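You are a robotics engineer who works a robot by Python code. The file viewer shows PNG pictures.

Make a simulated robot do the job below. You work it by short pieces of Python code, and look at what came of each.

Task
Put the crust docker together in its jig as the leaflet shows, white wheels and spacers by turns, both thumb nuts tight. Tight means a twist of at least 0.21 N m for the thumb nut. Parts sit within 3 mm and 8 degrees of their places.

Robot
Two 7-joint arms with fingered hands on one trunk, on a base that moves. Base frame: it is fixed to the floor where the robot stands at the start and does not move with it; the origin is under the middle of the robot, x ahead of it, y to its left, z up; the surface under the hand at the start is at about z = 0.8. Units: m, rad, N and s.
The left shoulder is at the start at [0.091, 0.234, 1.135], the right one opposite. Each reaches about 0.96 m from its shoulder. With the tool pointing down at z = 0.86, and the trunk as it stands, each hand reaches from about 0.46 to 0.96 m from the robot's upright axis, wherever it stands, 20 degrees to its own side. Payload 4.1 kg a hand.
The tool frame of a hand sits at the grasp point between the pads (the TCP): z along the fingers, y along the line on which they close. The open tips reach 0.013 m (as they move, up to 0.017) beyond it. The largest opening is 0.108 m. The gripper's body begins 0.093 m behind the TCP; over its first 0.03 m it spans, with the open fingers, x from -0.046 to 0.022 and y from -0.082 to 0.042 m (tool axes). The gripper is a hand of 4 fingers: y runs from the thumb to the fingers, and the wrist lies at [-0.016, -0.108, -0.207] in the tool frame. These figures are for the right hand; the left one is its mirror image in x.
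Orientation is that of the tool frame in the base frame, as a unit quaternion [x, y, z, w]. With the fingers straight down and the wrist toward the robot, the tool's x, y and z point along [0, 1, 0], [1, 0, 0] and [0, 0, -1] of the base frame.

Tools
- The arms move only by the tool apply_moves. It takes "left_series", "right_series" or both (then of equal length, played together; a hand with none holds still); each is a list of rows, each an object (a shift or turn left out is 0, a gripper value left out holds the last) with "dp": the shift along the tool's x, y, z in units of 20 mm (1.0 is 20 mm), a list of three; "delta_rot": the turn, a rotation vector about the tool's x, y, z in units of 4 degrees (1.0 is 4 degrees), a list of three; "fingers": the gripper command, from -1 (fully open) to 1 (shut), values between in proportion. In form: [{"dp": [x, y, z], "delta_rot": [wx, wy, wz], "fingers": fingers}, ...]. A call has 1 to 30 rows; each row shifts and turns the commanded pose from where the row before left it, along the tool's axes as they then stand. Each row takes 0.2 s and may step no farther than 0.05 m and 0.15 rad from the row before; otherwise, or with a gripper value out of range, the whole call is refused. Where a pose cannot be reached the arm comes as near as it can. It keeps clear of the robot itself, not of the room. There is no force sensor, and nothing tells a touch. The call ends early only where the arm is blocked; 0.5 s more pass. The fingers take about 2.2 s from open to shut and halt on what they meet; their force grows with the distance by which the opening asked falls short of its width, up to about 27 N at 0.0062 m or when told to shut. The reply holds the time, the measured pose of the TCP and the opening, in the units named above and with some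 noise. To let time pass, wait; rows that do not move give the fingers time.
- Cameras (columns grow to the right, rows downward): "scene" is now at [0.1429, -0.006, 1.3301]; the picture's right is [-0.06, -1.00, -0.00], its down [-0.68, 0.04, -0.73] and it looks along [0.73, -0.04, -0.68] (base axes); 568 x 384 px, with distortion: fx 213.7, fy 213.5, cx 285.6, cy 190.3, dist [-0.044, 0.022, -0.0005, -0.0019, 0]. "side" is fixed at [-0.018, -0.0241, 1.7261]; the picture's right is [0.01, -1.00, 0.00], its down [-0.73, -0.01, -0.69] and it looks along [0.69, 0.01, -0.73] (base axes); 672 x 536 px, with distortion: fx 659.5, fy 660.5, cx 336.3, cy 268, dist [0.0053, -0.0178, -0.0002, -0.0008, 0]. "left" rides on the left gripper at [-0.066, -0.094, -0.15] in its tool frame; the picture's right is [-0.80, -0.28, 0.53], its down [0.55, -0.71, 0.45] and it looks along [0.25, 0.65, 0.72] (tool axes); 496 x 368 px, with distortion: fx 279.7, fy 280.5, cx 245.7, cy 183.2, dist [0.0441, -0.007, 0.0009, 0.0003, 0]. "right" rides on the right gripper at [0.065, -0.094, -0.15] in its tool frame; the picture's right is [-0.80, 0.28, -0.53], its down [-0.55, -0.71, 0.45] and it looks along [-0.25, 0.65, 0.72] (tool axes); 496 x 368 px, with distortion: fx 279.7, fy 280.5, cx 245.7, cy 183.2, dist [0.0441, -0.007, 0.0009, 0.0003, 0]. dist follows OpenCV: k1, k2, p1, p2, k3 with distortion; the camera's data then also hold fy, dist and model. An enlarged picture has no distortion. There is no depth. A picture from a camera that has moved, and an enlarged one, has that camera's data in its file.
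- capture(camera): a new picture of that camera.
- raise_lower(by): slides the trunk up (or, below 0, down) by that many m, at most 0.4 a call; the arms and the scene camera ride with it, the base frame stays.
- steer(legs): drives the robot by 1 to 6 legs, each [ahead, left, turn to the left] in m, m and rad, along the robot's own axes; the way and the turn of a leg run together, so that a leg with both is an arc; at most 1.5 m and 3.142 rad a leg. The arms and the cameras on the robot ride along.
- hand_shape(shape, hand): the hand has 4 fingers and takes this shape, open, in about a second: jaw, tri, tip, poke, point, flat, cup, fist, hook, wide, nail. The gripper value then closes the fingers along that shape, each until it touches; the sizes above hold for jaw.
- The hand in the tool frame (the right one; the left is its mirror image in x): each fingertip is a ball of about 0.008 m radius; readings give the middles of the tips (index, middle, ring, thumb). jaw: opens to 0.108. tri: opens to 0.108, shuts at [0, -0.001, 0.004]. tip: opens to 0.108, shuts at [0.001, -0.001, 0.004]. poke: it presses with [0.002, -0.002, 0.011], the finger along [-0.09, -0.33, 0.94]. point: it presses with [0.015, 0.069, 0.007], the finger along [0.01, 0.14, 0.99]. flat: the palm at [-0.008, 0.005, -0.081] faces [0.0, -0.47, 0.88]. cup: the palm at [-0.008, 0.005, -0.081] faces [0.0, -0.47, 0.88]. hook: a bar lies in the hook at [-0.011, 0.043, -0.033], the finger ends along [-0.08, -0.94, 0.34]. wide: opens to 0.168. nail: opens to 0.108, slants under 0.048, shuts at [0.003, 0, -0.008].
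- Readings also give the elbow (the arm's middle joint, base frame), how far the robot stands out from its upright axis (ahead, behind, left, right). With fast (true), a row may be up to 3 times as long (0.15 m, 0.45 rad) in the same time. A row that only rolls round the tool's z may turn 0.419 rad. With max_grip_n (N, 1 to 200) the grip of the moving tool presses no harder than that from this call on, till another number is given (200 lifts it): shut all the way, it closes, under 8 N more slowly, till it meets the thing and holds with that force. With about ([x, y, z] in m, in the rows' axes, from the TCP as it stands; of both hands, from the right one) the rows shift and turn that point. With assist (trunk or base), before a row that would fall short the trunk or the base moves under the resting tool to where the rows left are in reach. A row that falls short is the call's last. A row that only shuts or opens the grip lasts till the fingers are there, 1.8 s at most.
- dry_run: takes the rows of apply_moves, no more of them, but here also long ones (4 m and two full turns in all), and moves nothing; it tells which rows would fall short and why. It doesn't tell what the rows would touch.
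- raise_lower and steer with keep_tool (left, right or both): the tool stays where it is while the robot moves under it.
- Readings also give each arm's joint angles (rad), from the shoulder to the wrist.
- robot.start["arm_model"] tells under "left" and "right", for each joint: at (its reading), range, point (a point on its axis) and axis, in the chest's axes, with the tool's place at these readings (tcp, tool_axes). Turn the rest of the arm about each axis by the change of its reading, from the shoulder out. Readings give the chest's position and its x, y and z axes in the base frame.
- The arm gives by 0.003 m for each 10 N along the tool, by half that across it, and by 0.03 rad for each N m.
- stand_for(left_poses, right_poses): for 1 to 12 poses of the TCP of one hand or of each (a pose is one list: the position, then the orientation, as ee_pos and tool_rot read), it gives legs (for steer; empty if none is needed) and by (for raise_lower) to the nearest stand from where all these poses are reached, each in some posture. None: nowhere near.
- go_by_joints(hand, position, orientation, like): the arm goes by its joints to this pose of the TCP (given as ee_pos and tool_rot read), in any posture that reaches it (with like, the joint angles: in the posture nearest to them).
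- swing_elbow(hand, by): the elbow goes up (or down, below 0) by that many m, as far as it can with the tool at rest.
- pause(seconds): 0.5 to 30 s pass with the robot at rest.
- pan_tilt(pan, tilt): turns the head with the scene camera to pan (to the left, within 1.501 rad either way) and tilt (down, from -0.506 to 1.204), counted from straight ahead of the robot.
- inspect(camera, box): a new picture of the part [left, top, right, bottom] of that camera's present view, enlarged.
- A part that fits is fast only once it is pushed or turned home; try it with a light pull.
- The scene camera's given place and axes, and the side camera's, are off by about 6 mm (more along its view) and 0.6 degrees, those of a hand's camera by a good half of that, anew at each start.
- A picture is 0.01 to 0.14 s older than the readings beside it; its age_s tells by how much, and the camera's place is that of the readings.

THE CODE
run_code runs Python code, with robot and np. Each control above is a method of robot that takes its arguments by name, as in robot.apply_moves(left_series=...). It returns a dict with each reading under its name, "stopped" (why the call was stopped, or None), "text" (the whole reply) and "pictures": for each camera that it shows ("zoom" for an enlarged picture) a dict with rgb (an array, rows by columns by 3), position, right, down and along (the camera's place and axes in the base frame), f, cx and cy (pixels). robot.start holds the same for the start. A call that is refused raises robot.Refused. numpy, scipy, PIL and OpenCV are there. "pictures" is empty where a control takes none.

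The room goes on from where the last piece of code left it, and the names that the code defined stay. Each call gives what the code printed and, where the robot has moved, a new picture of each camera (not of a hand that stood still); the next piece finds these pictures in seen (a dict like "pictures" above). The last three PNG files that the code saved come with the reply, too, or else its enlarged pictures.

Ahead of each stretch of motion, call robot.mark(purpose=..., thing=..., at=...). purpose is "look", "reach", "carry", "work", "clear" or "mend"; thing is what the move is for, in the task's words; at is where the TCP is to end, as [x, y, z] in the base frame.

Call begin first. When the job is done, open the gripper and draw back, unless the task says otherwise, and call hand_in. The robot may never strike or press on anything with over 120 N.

Request:
begin()

```text
The code runs in /workdir/runs/start0.
clock: 0.0
left_ee_pos: [0.6577, 0.1515, 1.0494]
left_tool_rot: [0.707, 0.707, -0.001, -0.001]
left_finger_gap: 0.1076
left_shape: jaw
left_fingertips: [[-0.0095, 0.0606, 0.0042], [0.0101, 0.0609, 0.0045], [0.0276, 0.0619, 0.0003], [0.0082, -0.0604, 0.0029]]
left_joint angles: [1.379, 1.005, -1.004, 2.077, 1.089, -1.581, 1.312]
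left_elbow: [0.3966, 0.4638, 1.1635]
right_ee_pos: [0.6095, -0.2885, 1.0838]
right_tool_rot: [0.707, 0.707, -0.001, 0.0]
right_finger_gap: 0.1075
right_shape: jaw
right_fingertips: [[0.0084, 0.0615, 0.0041], [-0.0095, 0.0618, 0.0036], [-0.0277, 0.0619, 0.0007], [-0.0063, -0.0613, 0.0021]]
right_joint angles: [1.122, 1.218, -0.469, 1.808, -1.913, 1.649, -2.449]
right_elbow: [0.3204, -0.5423, 1.1402]
trunk travel left (down, up): [-0.625, 0.315]
robot x, y, heading: [-0.0013, -0.0017, 0.002]
stands out: [0.739, 0.289, 0.535, 0.625]
chest position: [0.0055, -0.0, 1.1177]
chest axes: [[1.0, 0.0, -0.0043], [0.0, 1.0, 0.0006], [0.0043, -0.0006, 1.0]]
head pan, tilt: [-0.061, 0.745]
at 0 s; pictures: scene, right, left, side
```

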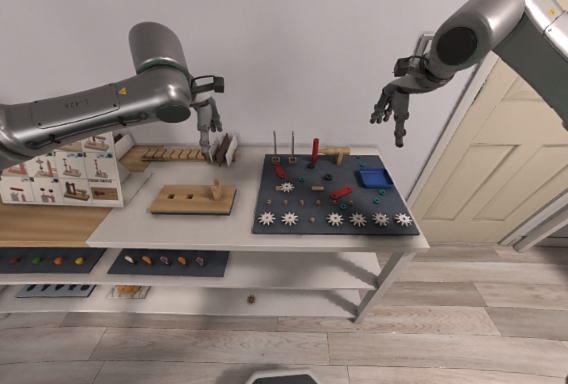

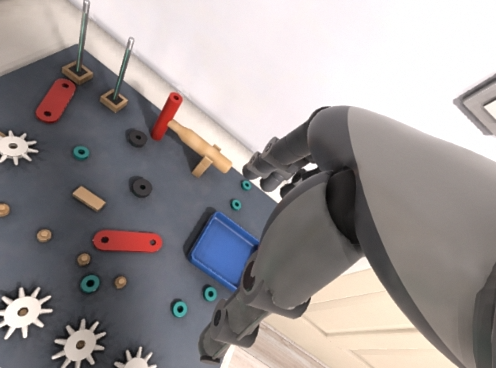

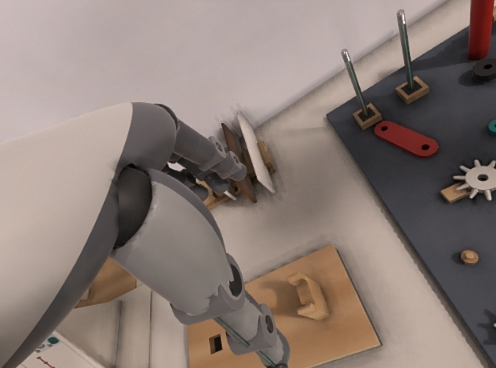

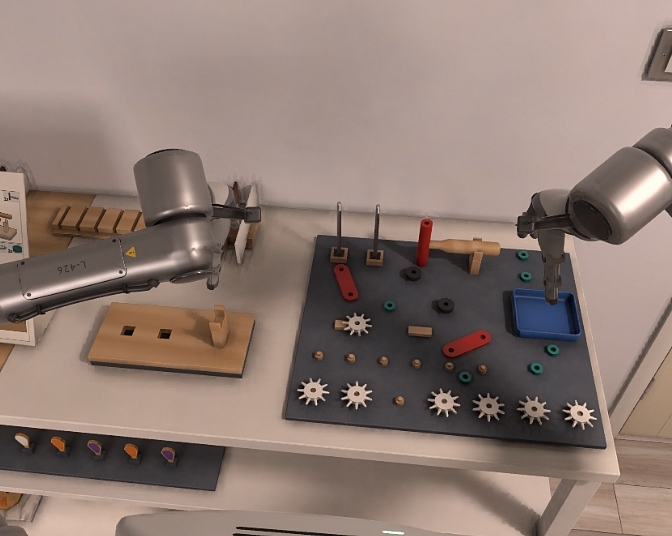

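```python
from PIL import Image
import cv2, json
print(robot.start.keys())
r=robot.inspect(camera="scene", box=[0,125,135,215])
print(r['text'])
Image.fromarray(r['pictures']['zoom']['rgb']).save('leaf.png')
print({k:(v if k!='rgb' else v.shape) for k,v in r['pictures']['zoom'].items()})
print(robot.start['arm_model'])
```

```text
dict_keys(['stopped', 'text', 'clock', 'left_ee_pos', 'left_tool_rot', 'left_finger_gap', 'left_shape', 'left_fingertips', 'left_joint angles', 'left_elbow', 'right_ee_pos', 'right_tool_rot', 'right_finger_gap', 'right_shape', 'right_fingertips', 'right_joint angles', 'right_elbow', 'trunk travel left (down, up)', 'robot x, y, heading', 'stands out', 'chest position', 'chest axes', 'head pan, tilt', 'pictures', 'arm_model'])
4.18 times; it has an f, cx and cy of its own
{'position': array([ 0.1429, -0.006 ,  1.3301]), 'right': array([-6.100e-02, -9.981e-01, -3.000e-04]), 'down': array([-0.6804,  0.0418, -0.7316]), 'along': array([ 0.7303, -0.0444, -0.6817]), 'f': 893.1, 'cx': 1199.5, 'cy': 277.2, 'age_s': 0.036, 'rgb': (383, 568, 3)}
{'left': {'at': [1.37829, 1.00479, -1.00322, 2.07607, 1.08909, -1.58109, 1.31266], 'range': [[-1.15192, 2.96706], [-0.40143, 2.56563], [-2.56563, 2.56563], [0.03491, 2.51327], [-2.86234, 2.86234], [-2.00713, 2.00713], [-3.00197, 3.00197]], 'point': [[0.0652, 0.1663, 0.0005], [0.0864, 0.2347, 0.0173], [0.1723, 0.3107, 0.0237], [0.3927, 0.4649, 0.0453], [0.4439, 0.3698, 0.0674], [0.538, 0.1694, 0.1425], [0.5715, 0.1694, 0.0988]], 'axis': [[0.0013, -0.9555, -0.295], [0.1873, -0.2895, 0.9387], [-0.7475, -0.662, -0.055], [0.1847, -0.1276, -0.9745], [-0.1965, 0.9667, -0.1638], [-0.7677, -0.2556, -0.5876], [-0.6078, 0.0004, 0.7941]], 'slides': [False, False, False, False, False, False, False], 'tcp': [0.6478, 0.1531, -0.0636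], 'tool_axes': [[-0.0001, 1.0, -0.0006], [1.0, 0.0001, 0.0076], [0.0076, -0.0006, -1.0]]}, 'right': {'at': [1.12137, 1.21824, -0.46949, 1.80764, -1.91323, 1.64969, -2.448], 'range': [[-1.15192, 2.96706], [-0.40143, 2.56563], [-2.56563, 2.56563], [0.03491, 2.51327], [-2.86234, 2.86234], [-2.00713, 2.00713], [-3.00197, 3.00197]], 'point': [[0.0652, -0.165, 0.0007], [0.0847, -0.235, 0.0126], [0.1475, -0.3311, 0.0109], [0.3165, -0.5411, 0.0241], [0.3978, -0.496, 0.0834], [0.4905, -0.3028, 0.1766], [0.5239, -0.3028, 0.1329]], 'axis': [[-0.0013, -0.9552, 0.2961], [-0.4307, -0.2667, -0.8622], [0.5471, -0.837, -0.0144], [-0.4452, -0.3055, 0.8417], [0.5607, 0.6378, 0.5281], [-0.5081, 0.7686, -0.3887], [0.6076, 0.0, -0.7943]], 'slides': [False, False, False, False, False, False, False], 'tcp': [0.6002, -0.2866, -0.0296], 'tool_axes': [[-0.0005, 1.0, -0.0004], [1.0, 0.0005, 0.0072], [0.0072, -0.0004, -1.0]]}}
at 0 s; pictures: leaf.png
```

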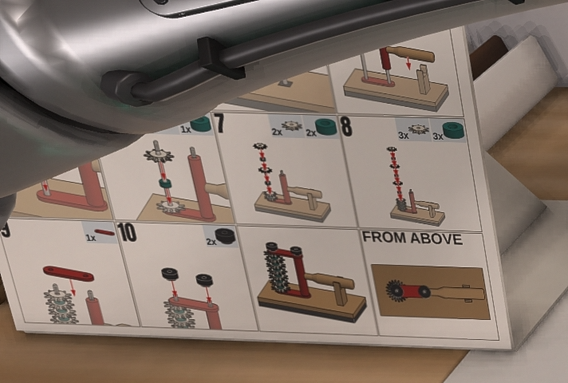

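```python
def zoom(cam, box, name=None):
    r=robot.inspect(camera=cam, box=[int(b) for b in box])
    p=r['pictures']['zoom']
    if name: Image.fromarray(p['rgb']).save(name)
    return p
z1=zoom('side',[280,190,450,326],'z1.png')
z2=zoom('side',[430,200,610,344],'z2.png')
z3=zoom('side',[80,260,270,400],'z3.png')
print({k:(v if k!='rgb' else v.shape) for k,v in z1.items()})
```

```text
{'position': array([-0.018 , -0.0241,  1.7261]), 'right': array([ 0.0125, -0.9999,  0.    ]), 'down': array([-0.7274, -0.0091, -0.6861]), 'along': array([ 0.686 ,  0.0086, -0.7275]), 'f': 2607.7, 'cx': 222.3, 'cy': 308.1, 'age_s': 0.032, 'rgb': (538, 672, 3)}
at 0 s; pictures: z1.png, z2.png, z3.png
```

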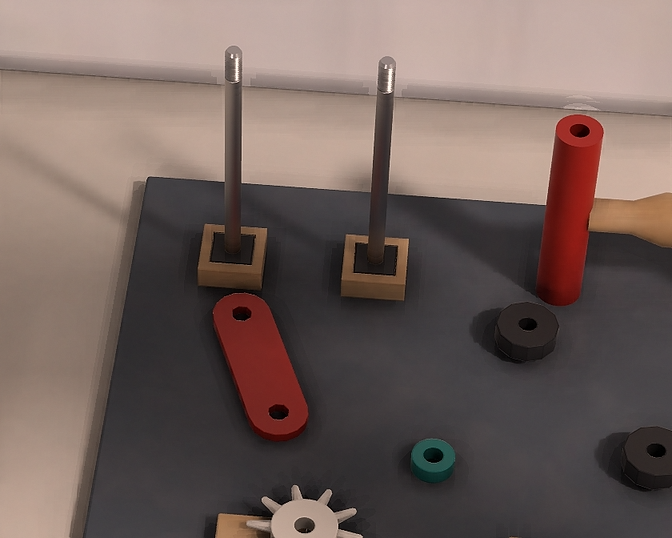

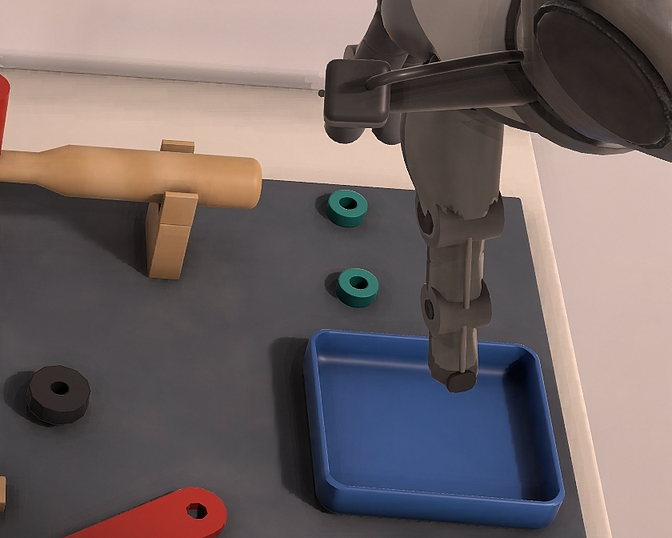

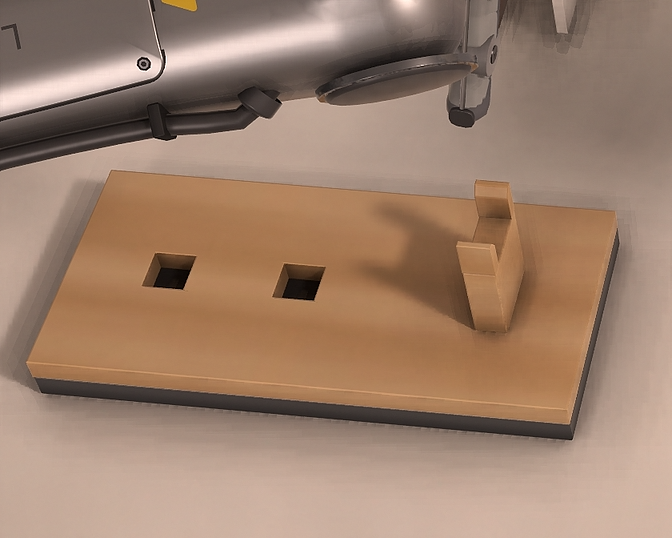

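```python
z4=zoom('side',[280,300,450,436],'z4.png')
z5=zoom('side',[430,310,610,454],'z5.png')
z6=zoom('left',[0,280,110,368],'z6.png')
```

```text
at 0 s; pictures: z4.png, z5.png, z6.png
```

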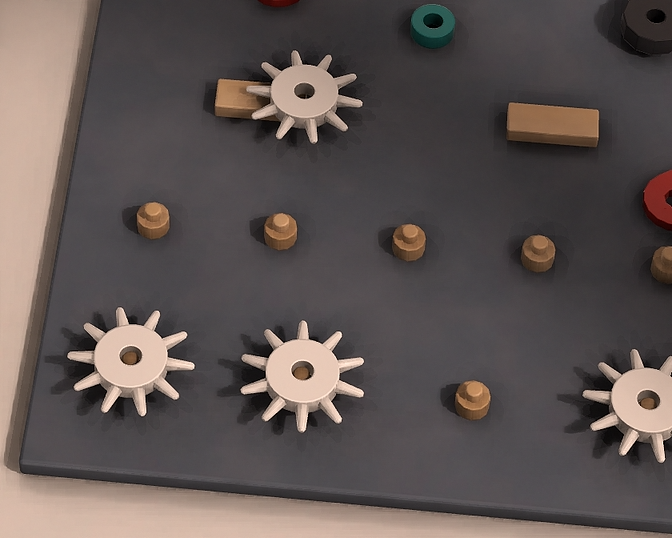

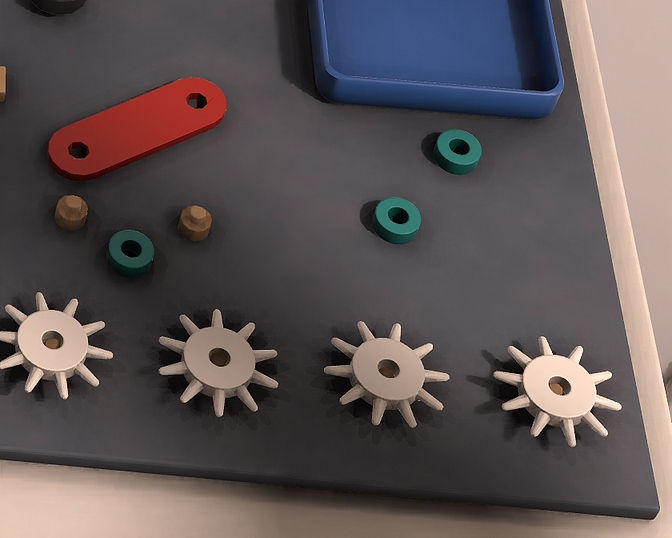

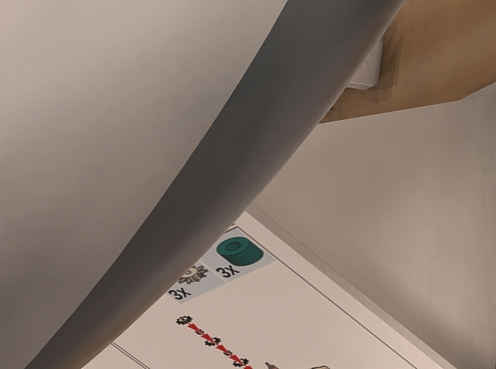

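```python
robot.mark(purpose="look", thing="leaflet", at=[0.658,0.152,1.049])
r=robot.pan_tilt(pan=0.62, tilt=0.6)
print(r['text'])
```

```text
clock: 1.4
left_ee_pos: [0.6578, 0.1518, 1.0496]
left_tool_rot: [0.707, 0.707, 0.0, -0.001]
left_finger_gap: 0.1076
left_shape: jaw
left_fingertips: [[-0.0095, 0.0606, 0.0042], [0.0101, 0.0609, 0.0045], [0.0276, 0.0619, 0.0003], [0.0082, -0.0604, 0.0029]]
left_joint angles: [1.379, 1.005, -1.004, 2.075, 1.091, -1.581, 1.311]
left_elbow: [0.3966, 0.4638, 1.1635]
right_ee_pos: [0.6096, -0.2883, 1.0837]
right_tool_rot: [0.707, 0.707, 0.0, -0.001]
right_finger_gap: 0.1075
right_shape: jaw
right_fingertips: [[0.0084, 0.0615, 0.0041], [-0.0095, 0.0618, 0.0036], [-0.0277, 0.0619, 0.0007], [-0.0063, -0.0613, 0.0021]]
right_joint angles: [1.122, 1.218, -0.469, 1.806, -1.913, 1.649, -2.449]
right_elbow: [0.3217, -0.5422, 1.144]
trunk travel left (down, up): [-0.625, 0.315]
robot x, y, heading: [-0.0013, -0.0017, 0.002]
stands out: [0.739, 0.289, 0.535, 0.625]
chest position: [0.0055, -0.0, 1.1177]
chest axes: [[1.0, 0.0, -0.0043], [0.0, 1.0, 0.0005], [0.0043, -0.0005, 1.0]]
head pan, tilt: [0.621, 0.602]
at 1 s; pictures: scene, side
```

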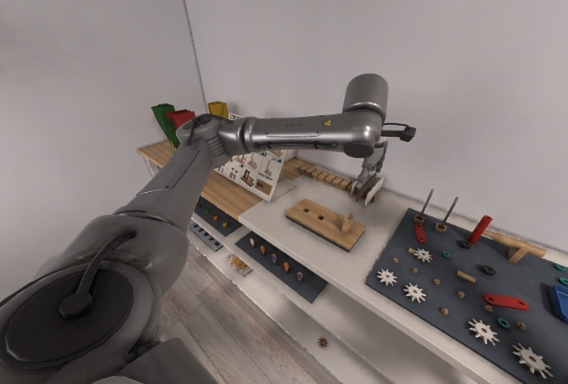

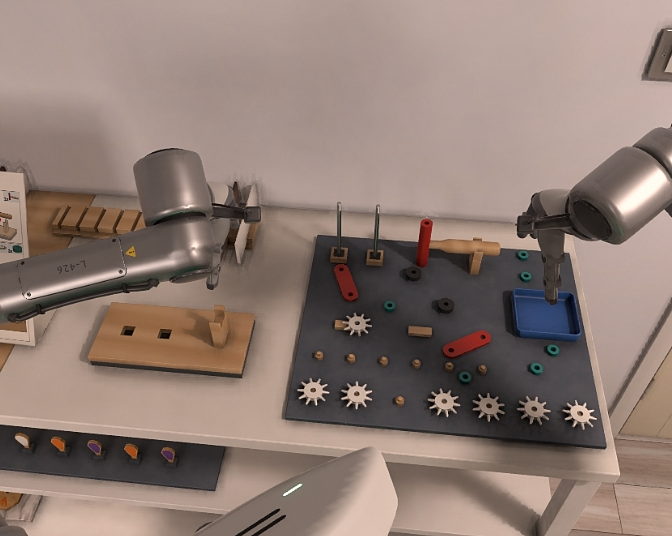

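```python
robot.mark(purpose="look", thing="leaflet", at=[0.658,0.152,1.049])
r=robot.swing_elbow(hand="left", by=0.14)
print(r['text'])
p=zoom('scene',[200,115,310,205],'leaf.png')
```

```text
clock: 2.9
left_ee_pos: [0.6578, 0.1515, 1.0494]
left_tool_rot: [0.707, 0.707, -0.002, -0.001]
left_finger_gap: 0.1076
left_shape: jaw
left_fingertips: [[-0.0095, 0.0606, 0.0042], [0.0101, 0.0609, 0.0045], [0.0276, 0.0619, 0.0003], [0.0082, -0.0604, 0.0029]]
left_joint angles: [1.876, 1.127, -1.676, 2.094, 1.229, -1.15, 1.484]
left_elbow: [0.3623, 0.4563, 1.2995]
right_ee_pos: [0.6098, -0.2883, 1.0835]
right_tool_rot: [0.707, 0.707, -0.001, -0.001]
right_finger_gap: 0.1075
right_shape: jaw
right_fingertips: [[0.0084, 0.0615, 0.0041], [-0.0095, 0.0618, 0.0036], [-0.0277, 0.0619, 0.0007], [-0.0063, -0.0613, 0.0021]]
right_joint angles: [1.121, 1.216, -0.471, 1.806, -1.915, 1.649, -2.449]
right_elbow: [0.3237, -0.5407, 1.1406]
trunk travel left (down, up): [-0.625, 0.315]
robot x, y, heading: [-0.0013, -0.0017, 0.002]
stands out: [0.739, 0.289, 0.534, 0.625]
chest position: [0.0056, 0.0008, 1.1185]
chest axes: [[1.0, 0.0001, -0.0042], [-0.0001, 1.0, 0.0005], [0.0042, -0.0005, 1.0]]
head pan, tilt: [0.621, 0.602]
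at 3 s; pictures: scene, side, leaf.png
```

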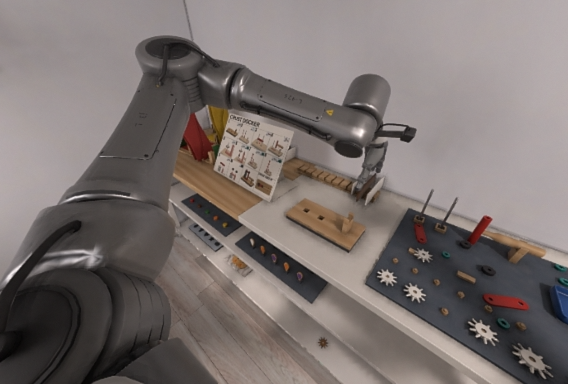

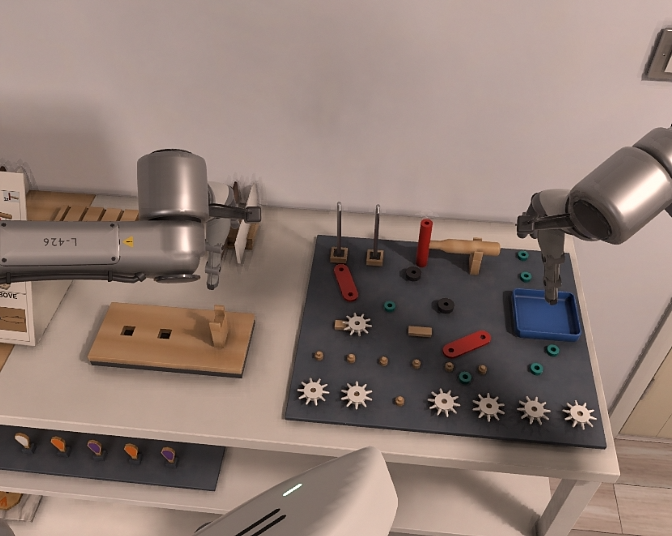

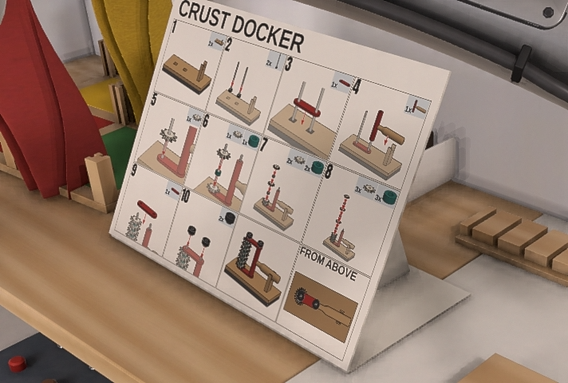

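```python
def up(p,name,s=2):
    Image.fromarray(p['rgb']).resize((p['rgb'].shape[1]*s,p['rgb'].shape[0]*s),Image.LANCZOS).save(name)
up(zoom('scene',[218,112,272,154]),'l1.png')
up(zoom('scene',[245,122,299,168]),'l2.png')
up(zoom('scene',[210,140,270,190]),'l3.png')
```

```text
at 3 s; pictures: l1.png, l2.png, l3.png
```

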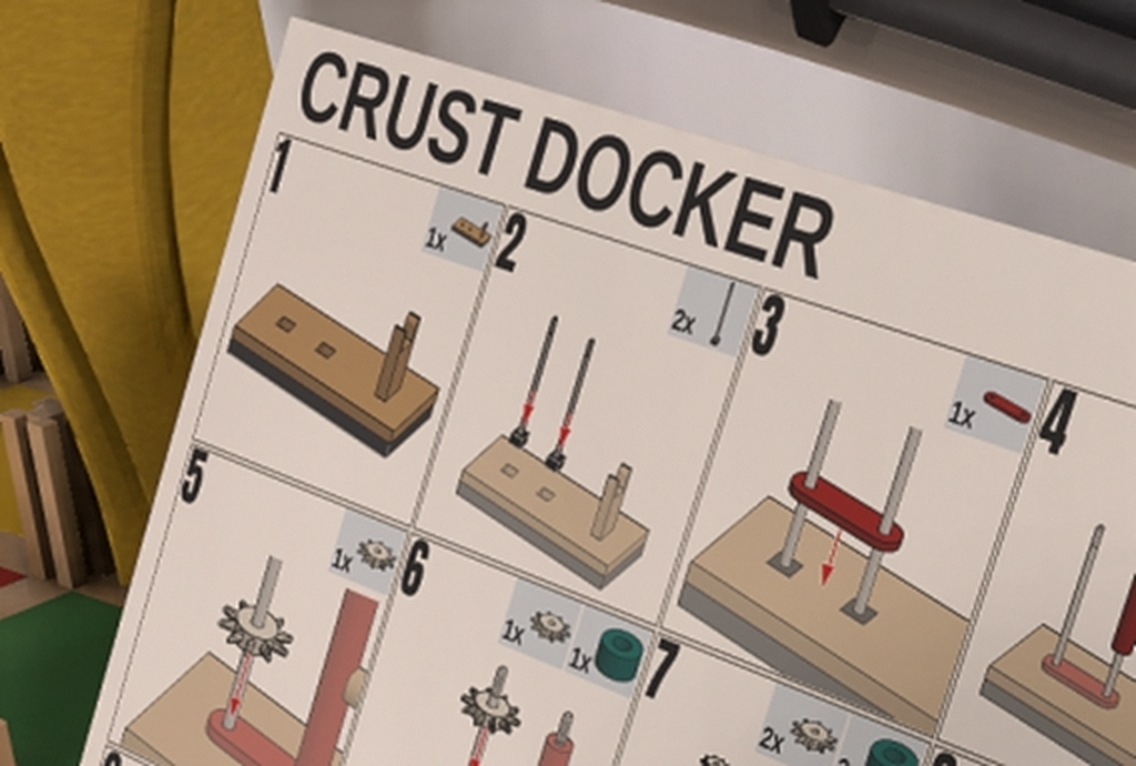

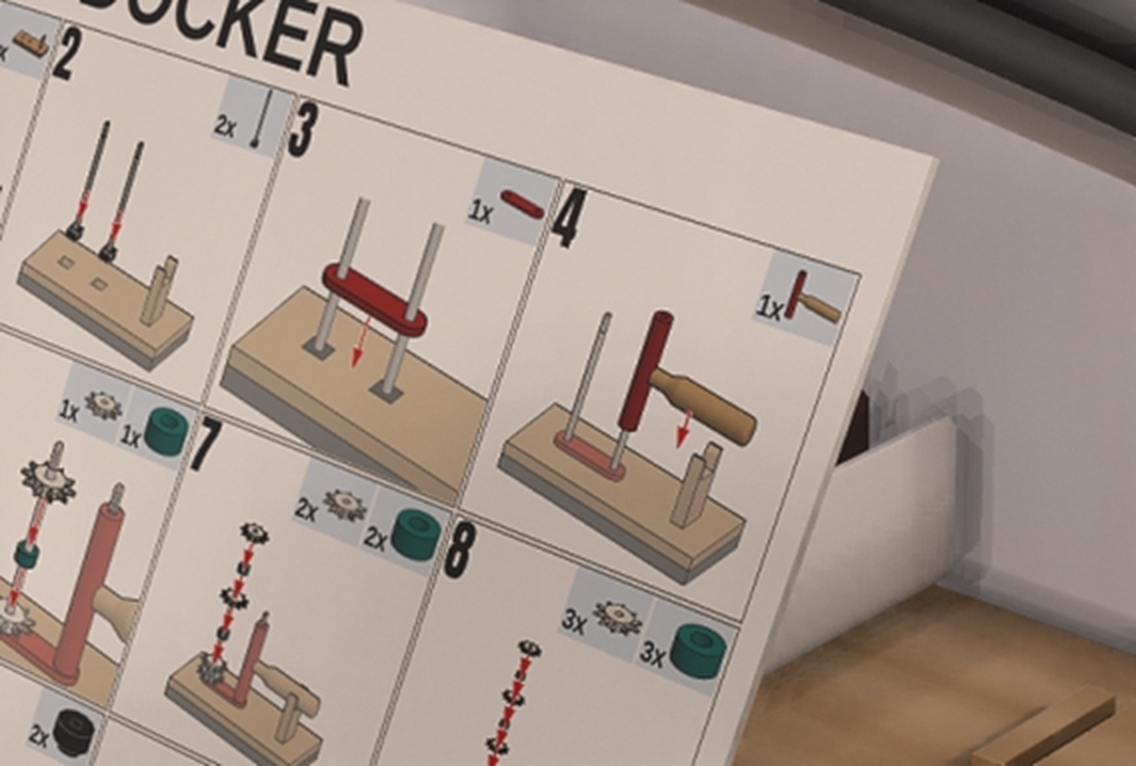

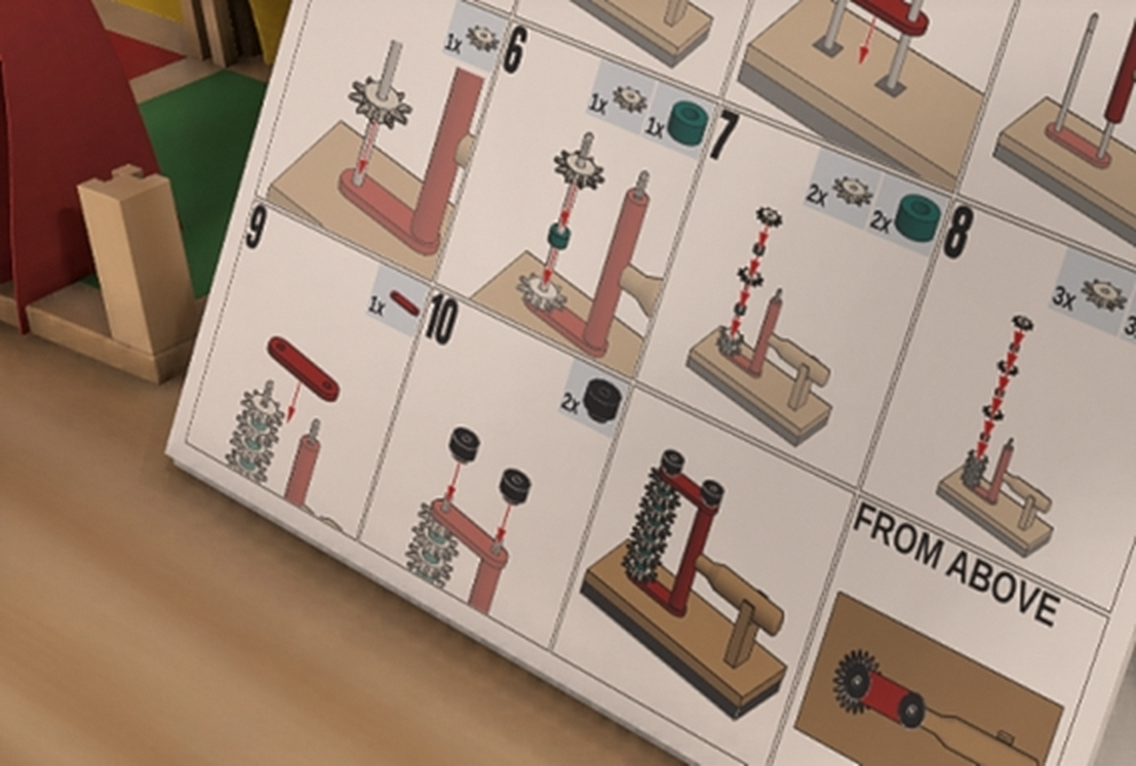

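```python
up(zoom('scene',[250,170,278,196]),'l1.png')
up(zoom('scene',[236,162,264,186]),'l2.png')
up(zoom('side',[0,280,60,345]),'l3.png',1)
```

```text
at 3 s; pictures: l1.png, l2.png, l3.png
```

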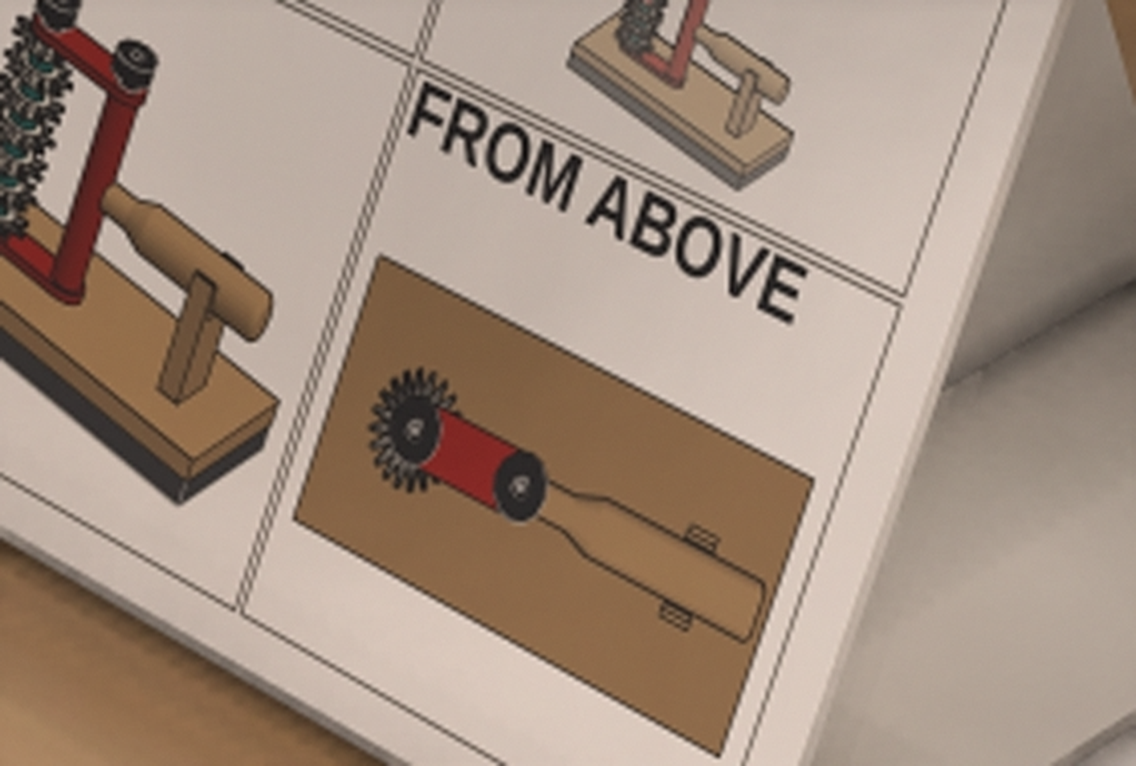

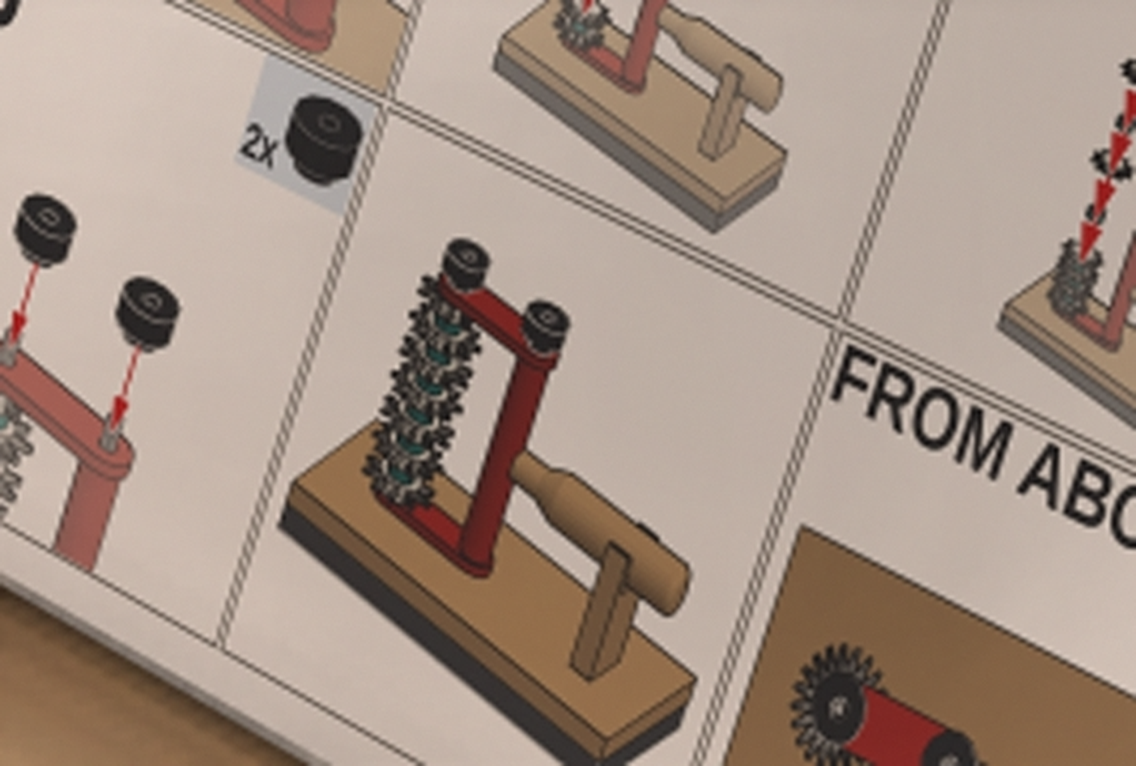

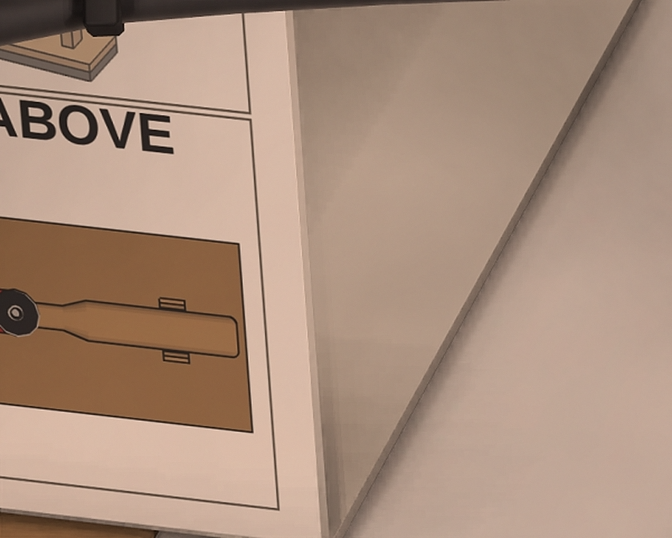

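```python
import pickle, os
PICS={}
def Z(cam, box, key=None, save=None, s=1):
    r=robot.inspect(camera=cam, box=[int(round(b)) for b in box])
    p=dict(r['pictures']['zoom']); p['cam']=cam
    if key: PICS[key]=p
    if save: up(p,save,s)
    return p
r=robot.capture(camera='right'); print(r.keys()); print({k:(v if k!='rgb' else v.shape) for k,v in r['pictures']['right'].items()})
Z('right',[20,0,200,140],'r0a','a.png',2)
Z('right',[0,110,180,250],'r0b','b.png',2)
Z('right',[0,240,180,368],'r0c','c.png',2)
```

```text
dict_keys(['stopped', 'text', 'taken', 'pictures'])
{'position': array([ 0.5159, -0.2228,  1.2322]), 'right': array([ 0.2851, -0.7991,  0.5293]), 'down': array([-0.7077, -0.5479, -0.446 ]), 'along': array([ 0.6464, -0.2475, -0.7218]), 'f': 279.7, 'cx': 245.7, 'cy': 183.2, 'fy': 280.5, 'dist': array([ 0.0441, -0.007 ,  0.0009,  0.0003,  0.    ]), 'model': 'radial', 'age_s': 0.048, 'rgb': (368, 496, 3)}
at 3 s; pictures: a.png, b.png, c.png
```

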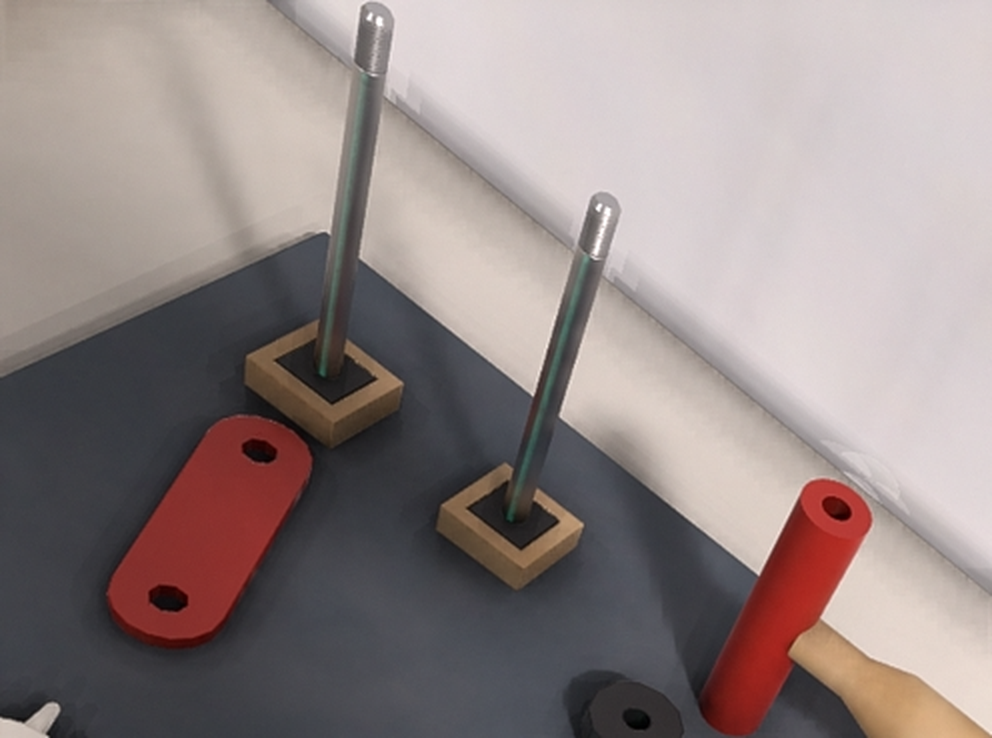

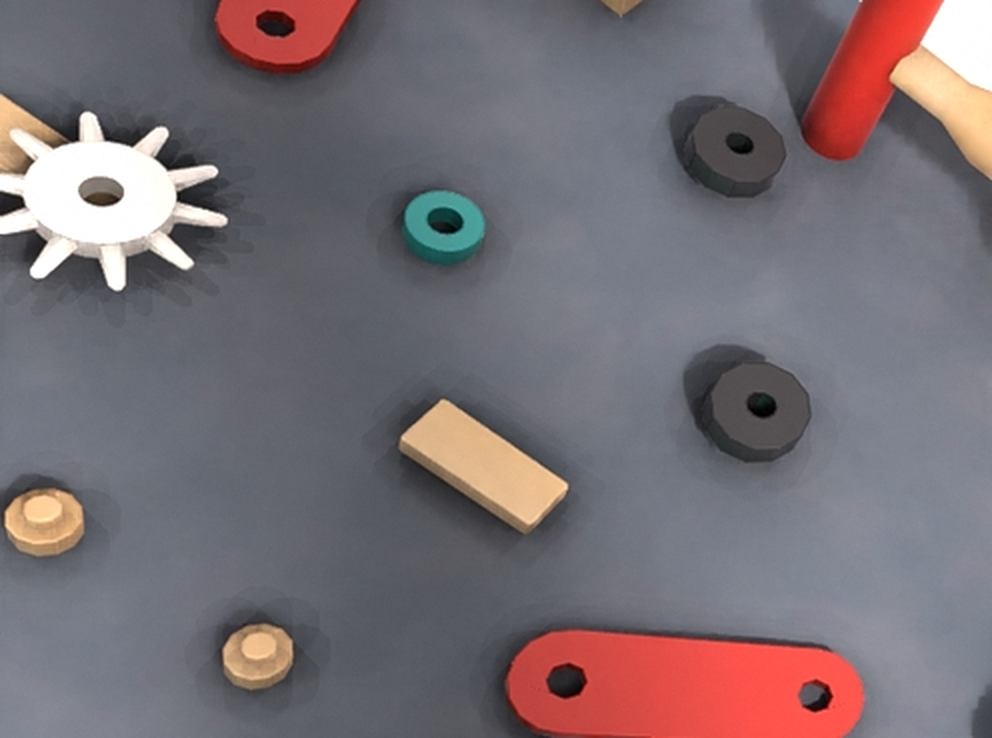

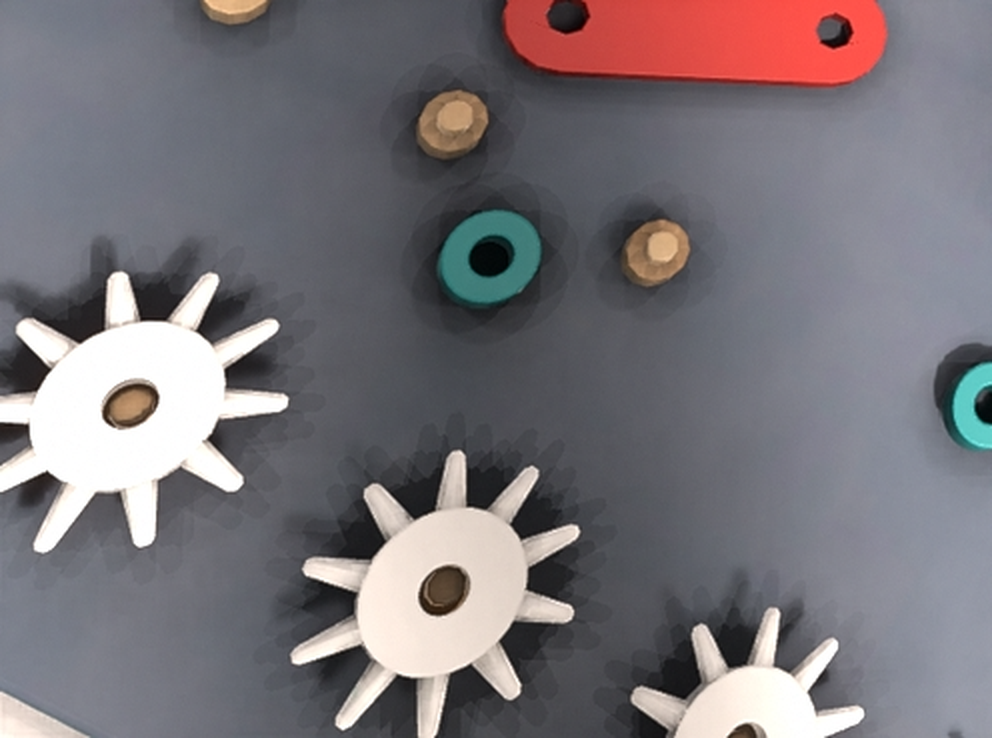

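```python
Z('left',[320,0,496,135],'l0a','a.png',2)
Z('left',[350,100,496,280],'l0b','b.png',2)
Z('left',[190,230,390,368],'l0c','c.png',2)
```

```text
at 3 s; pictures: a.png, b.png, c.png
```

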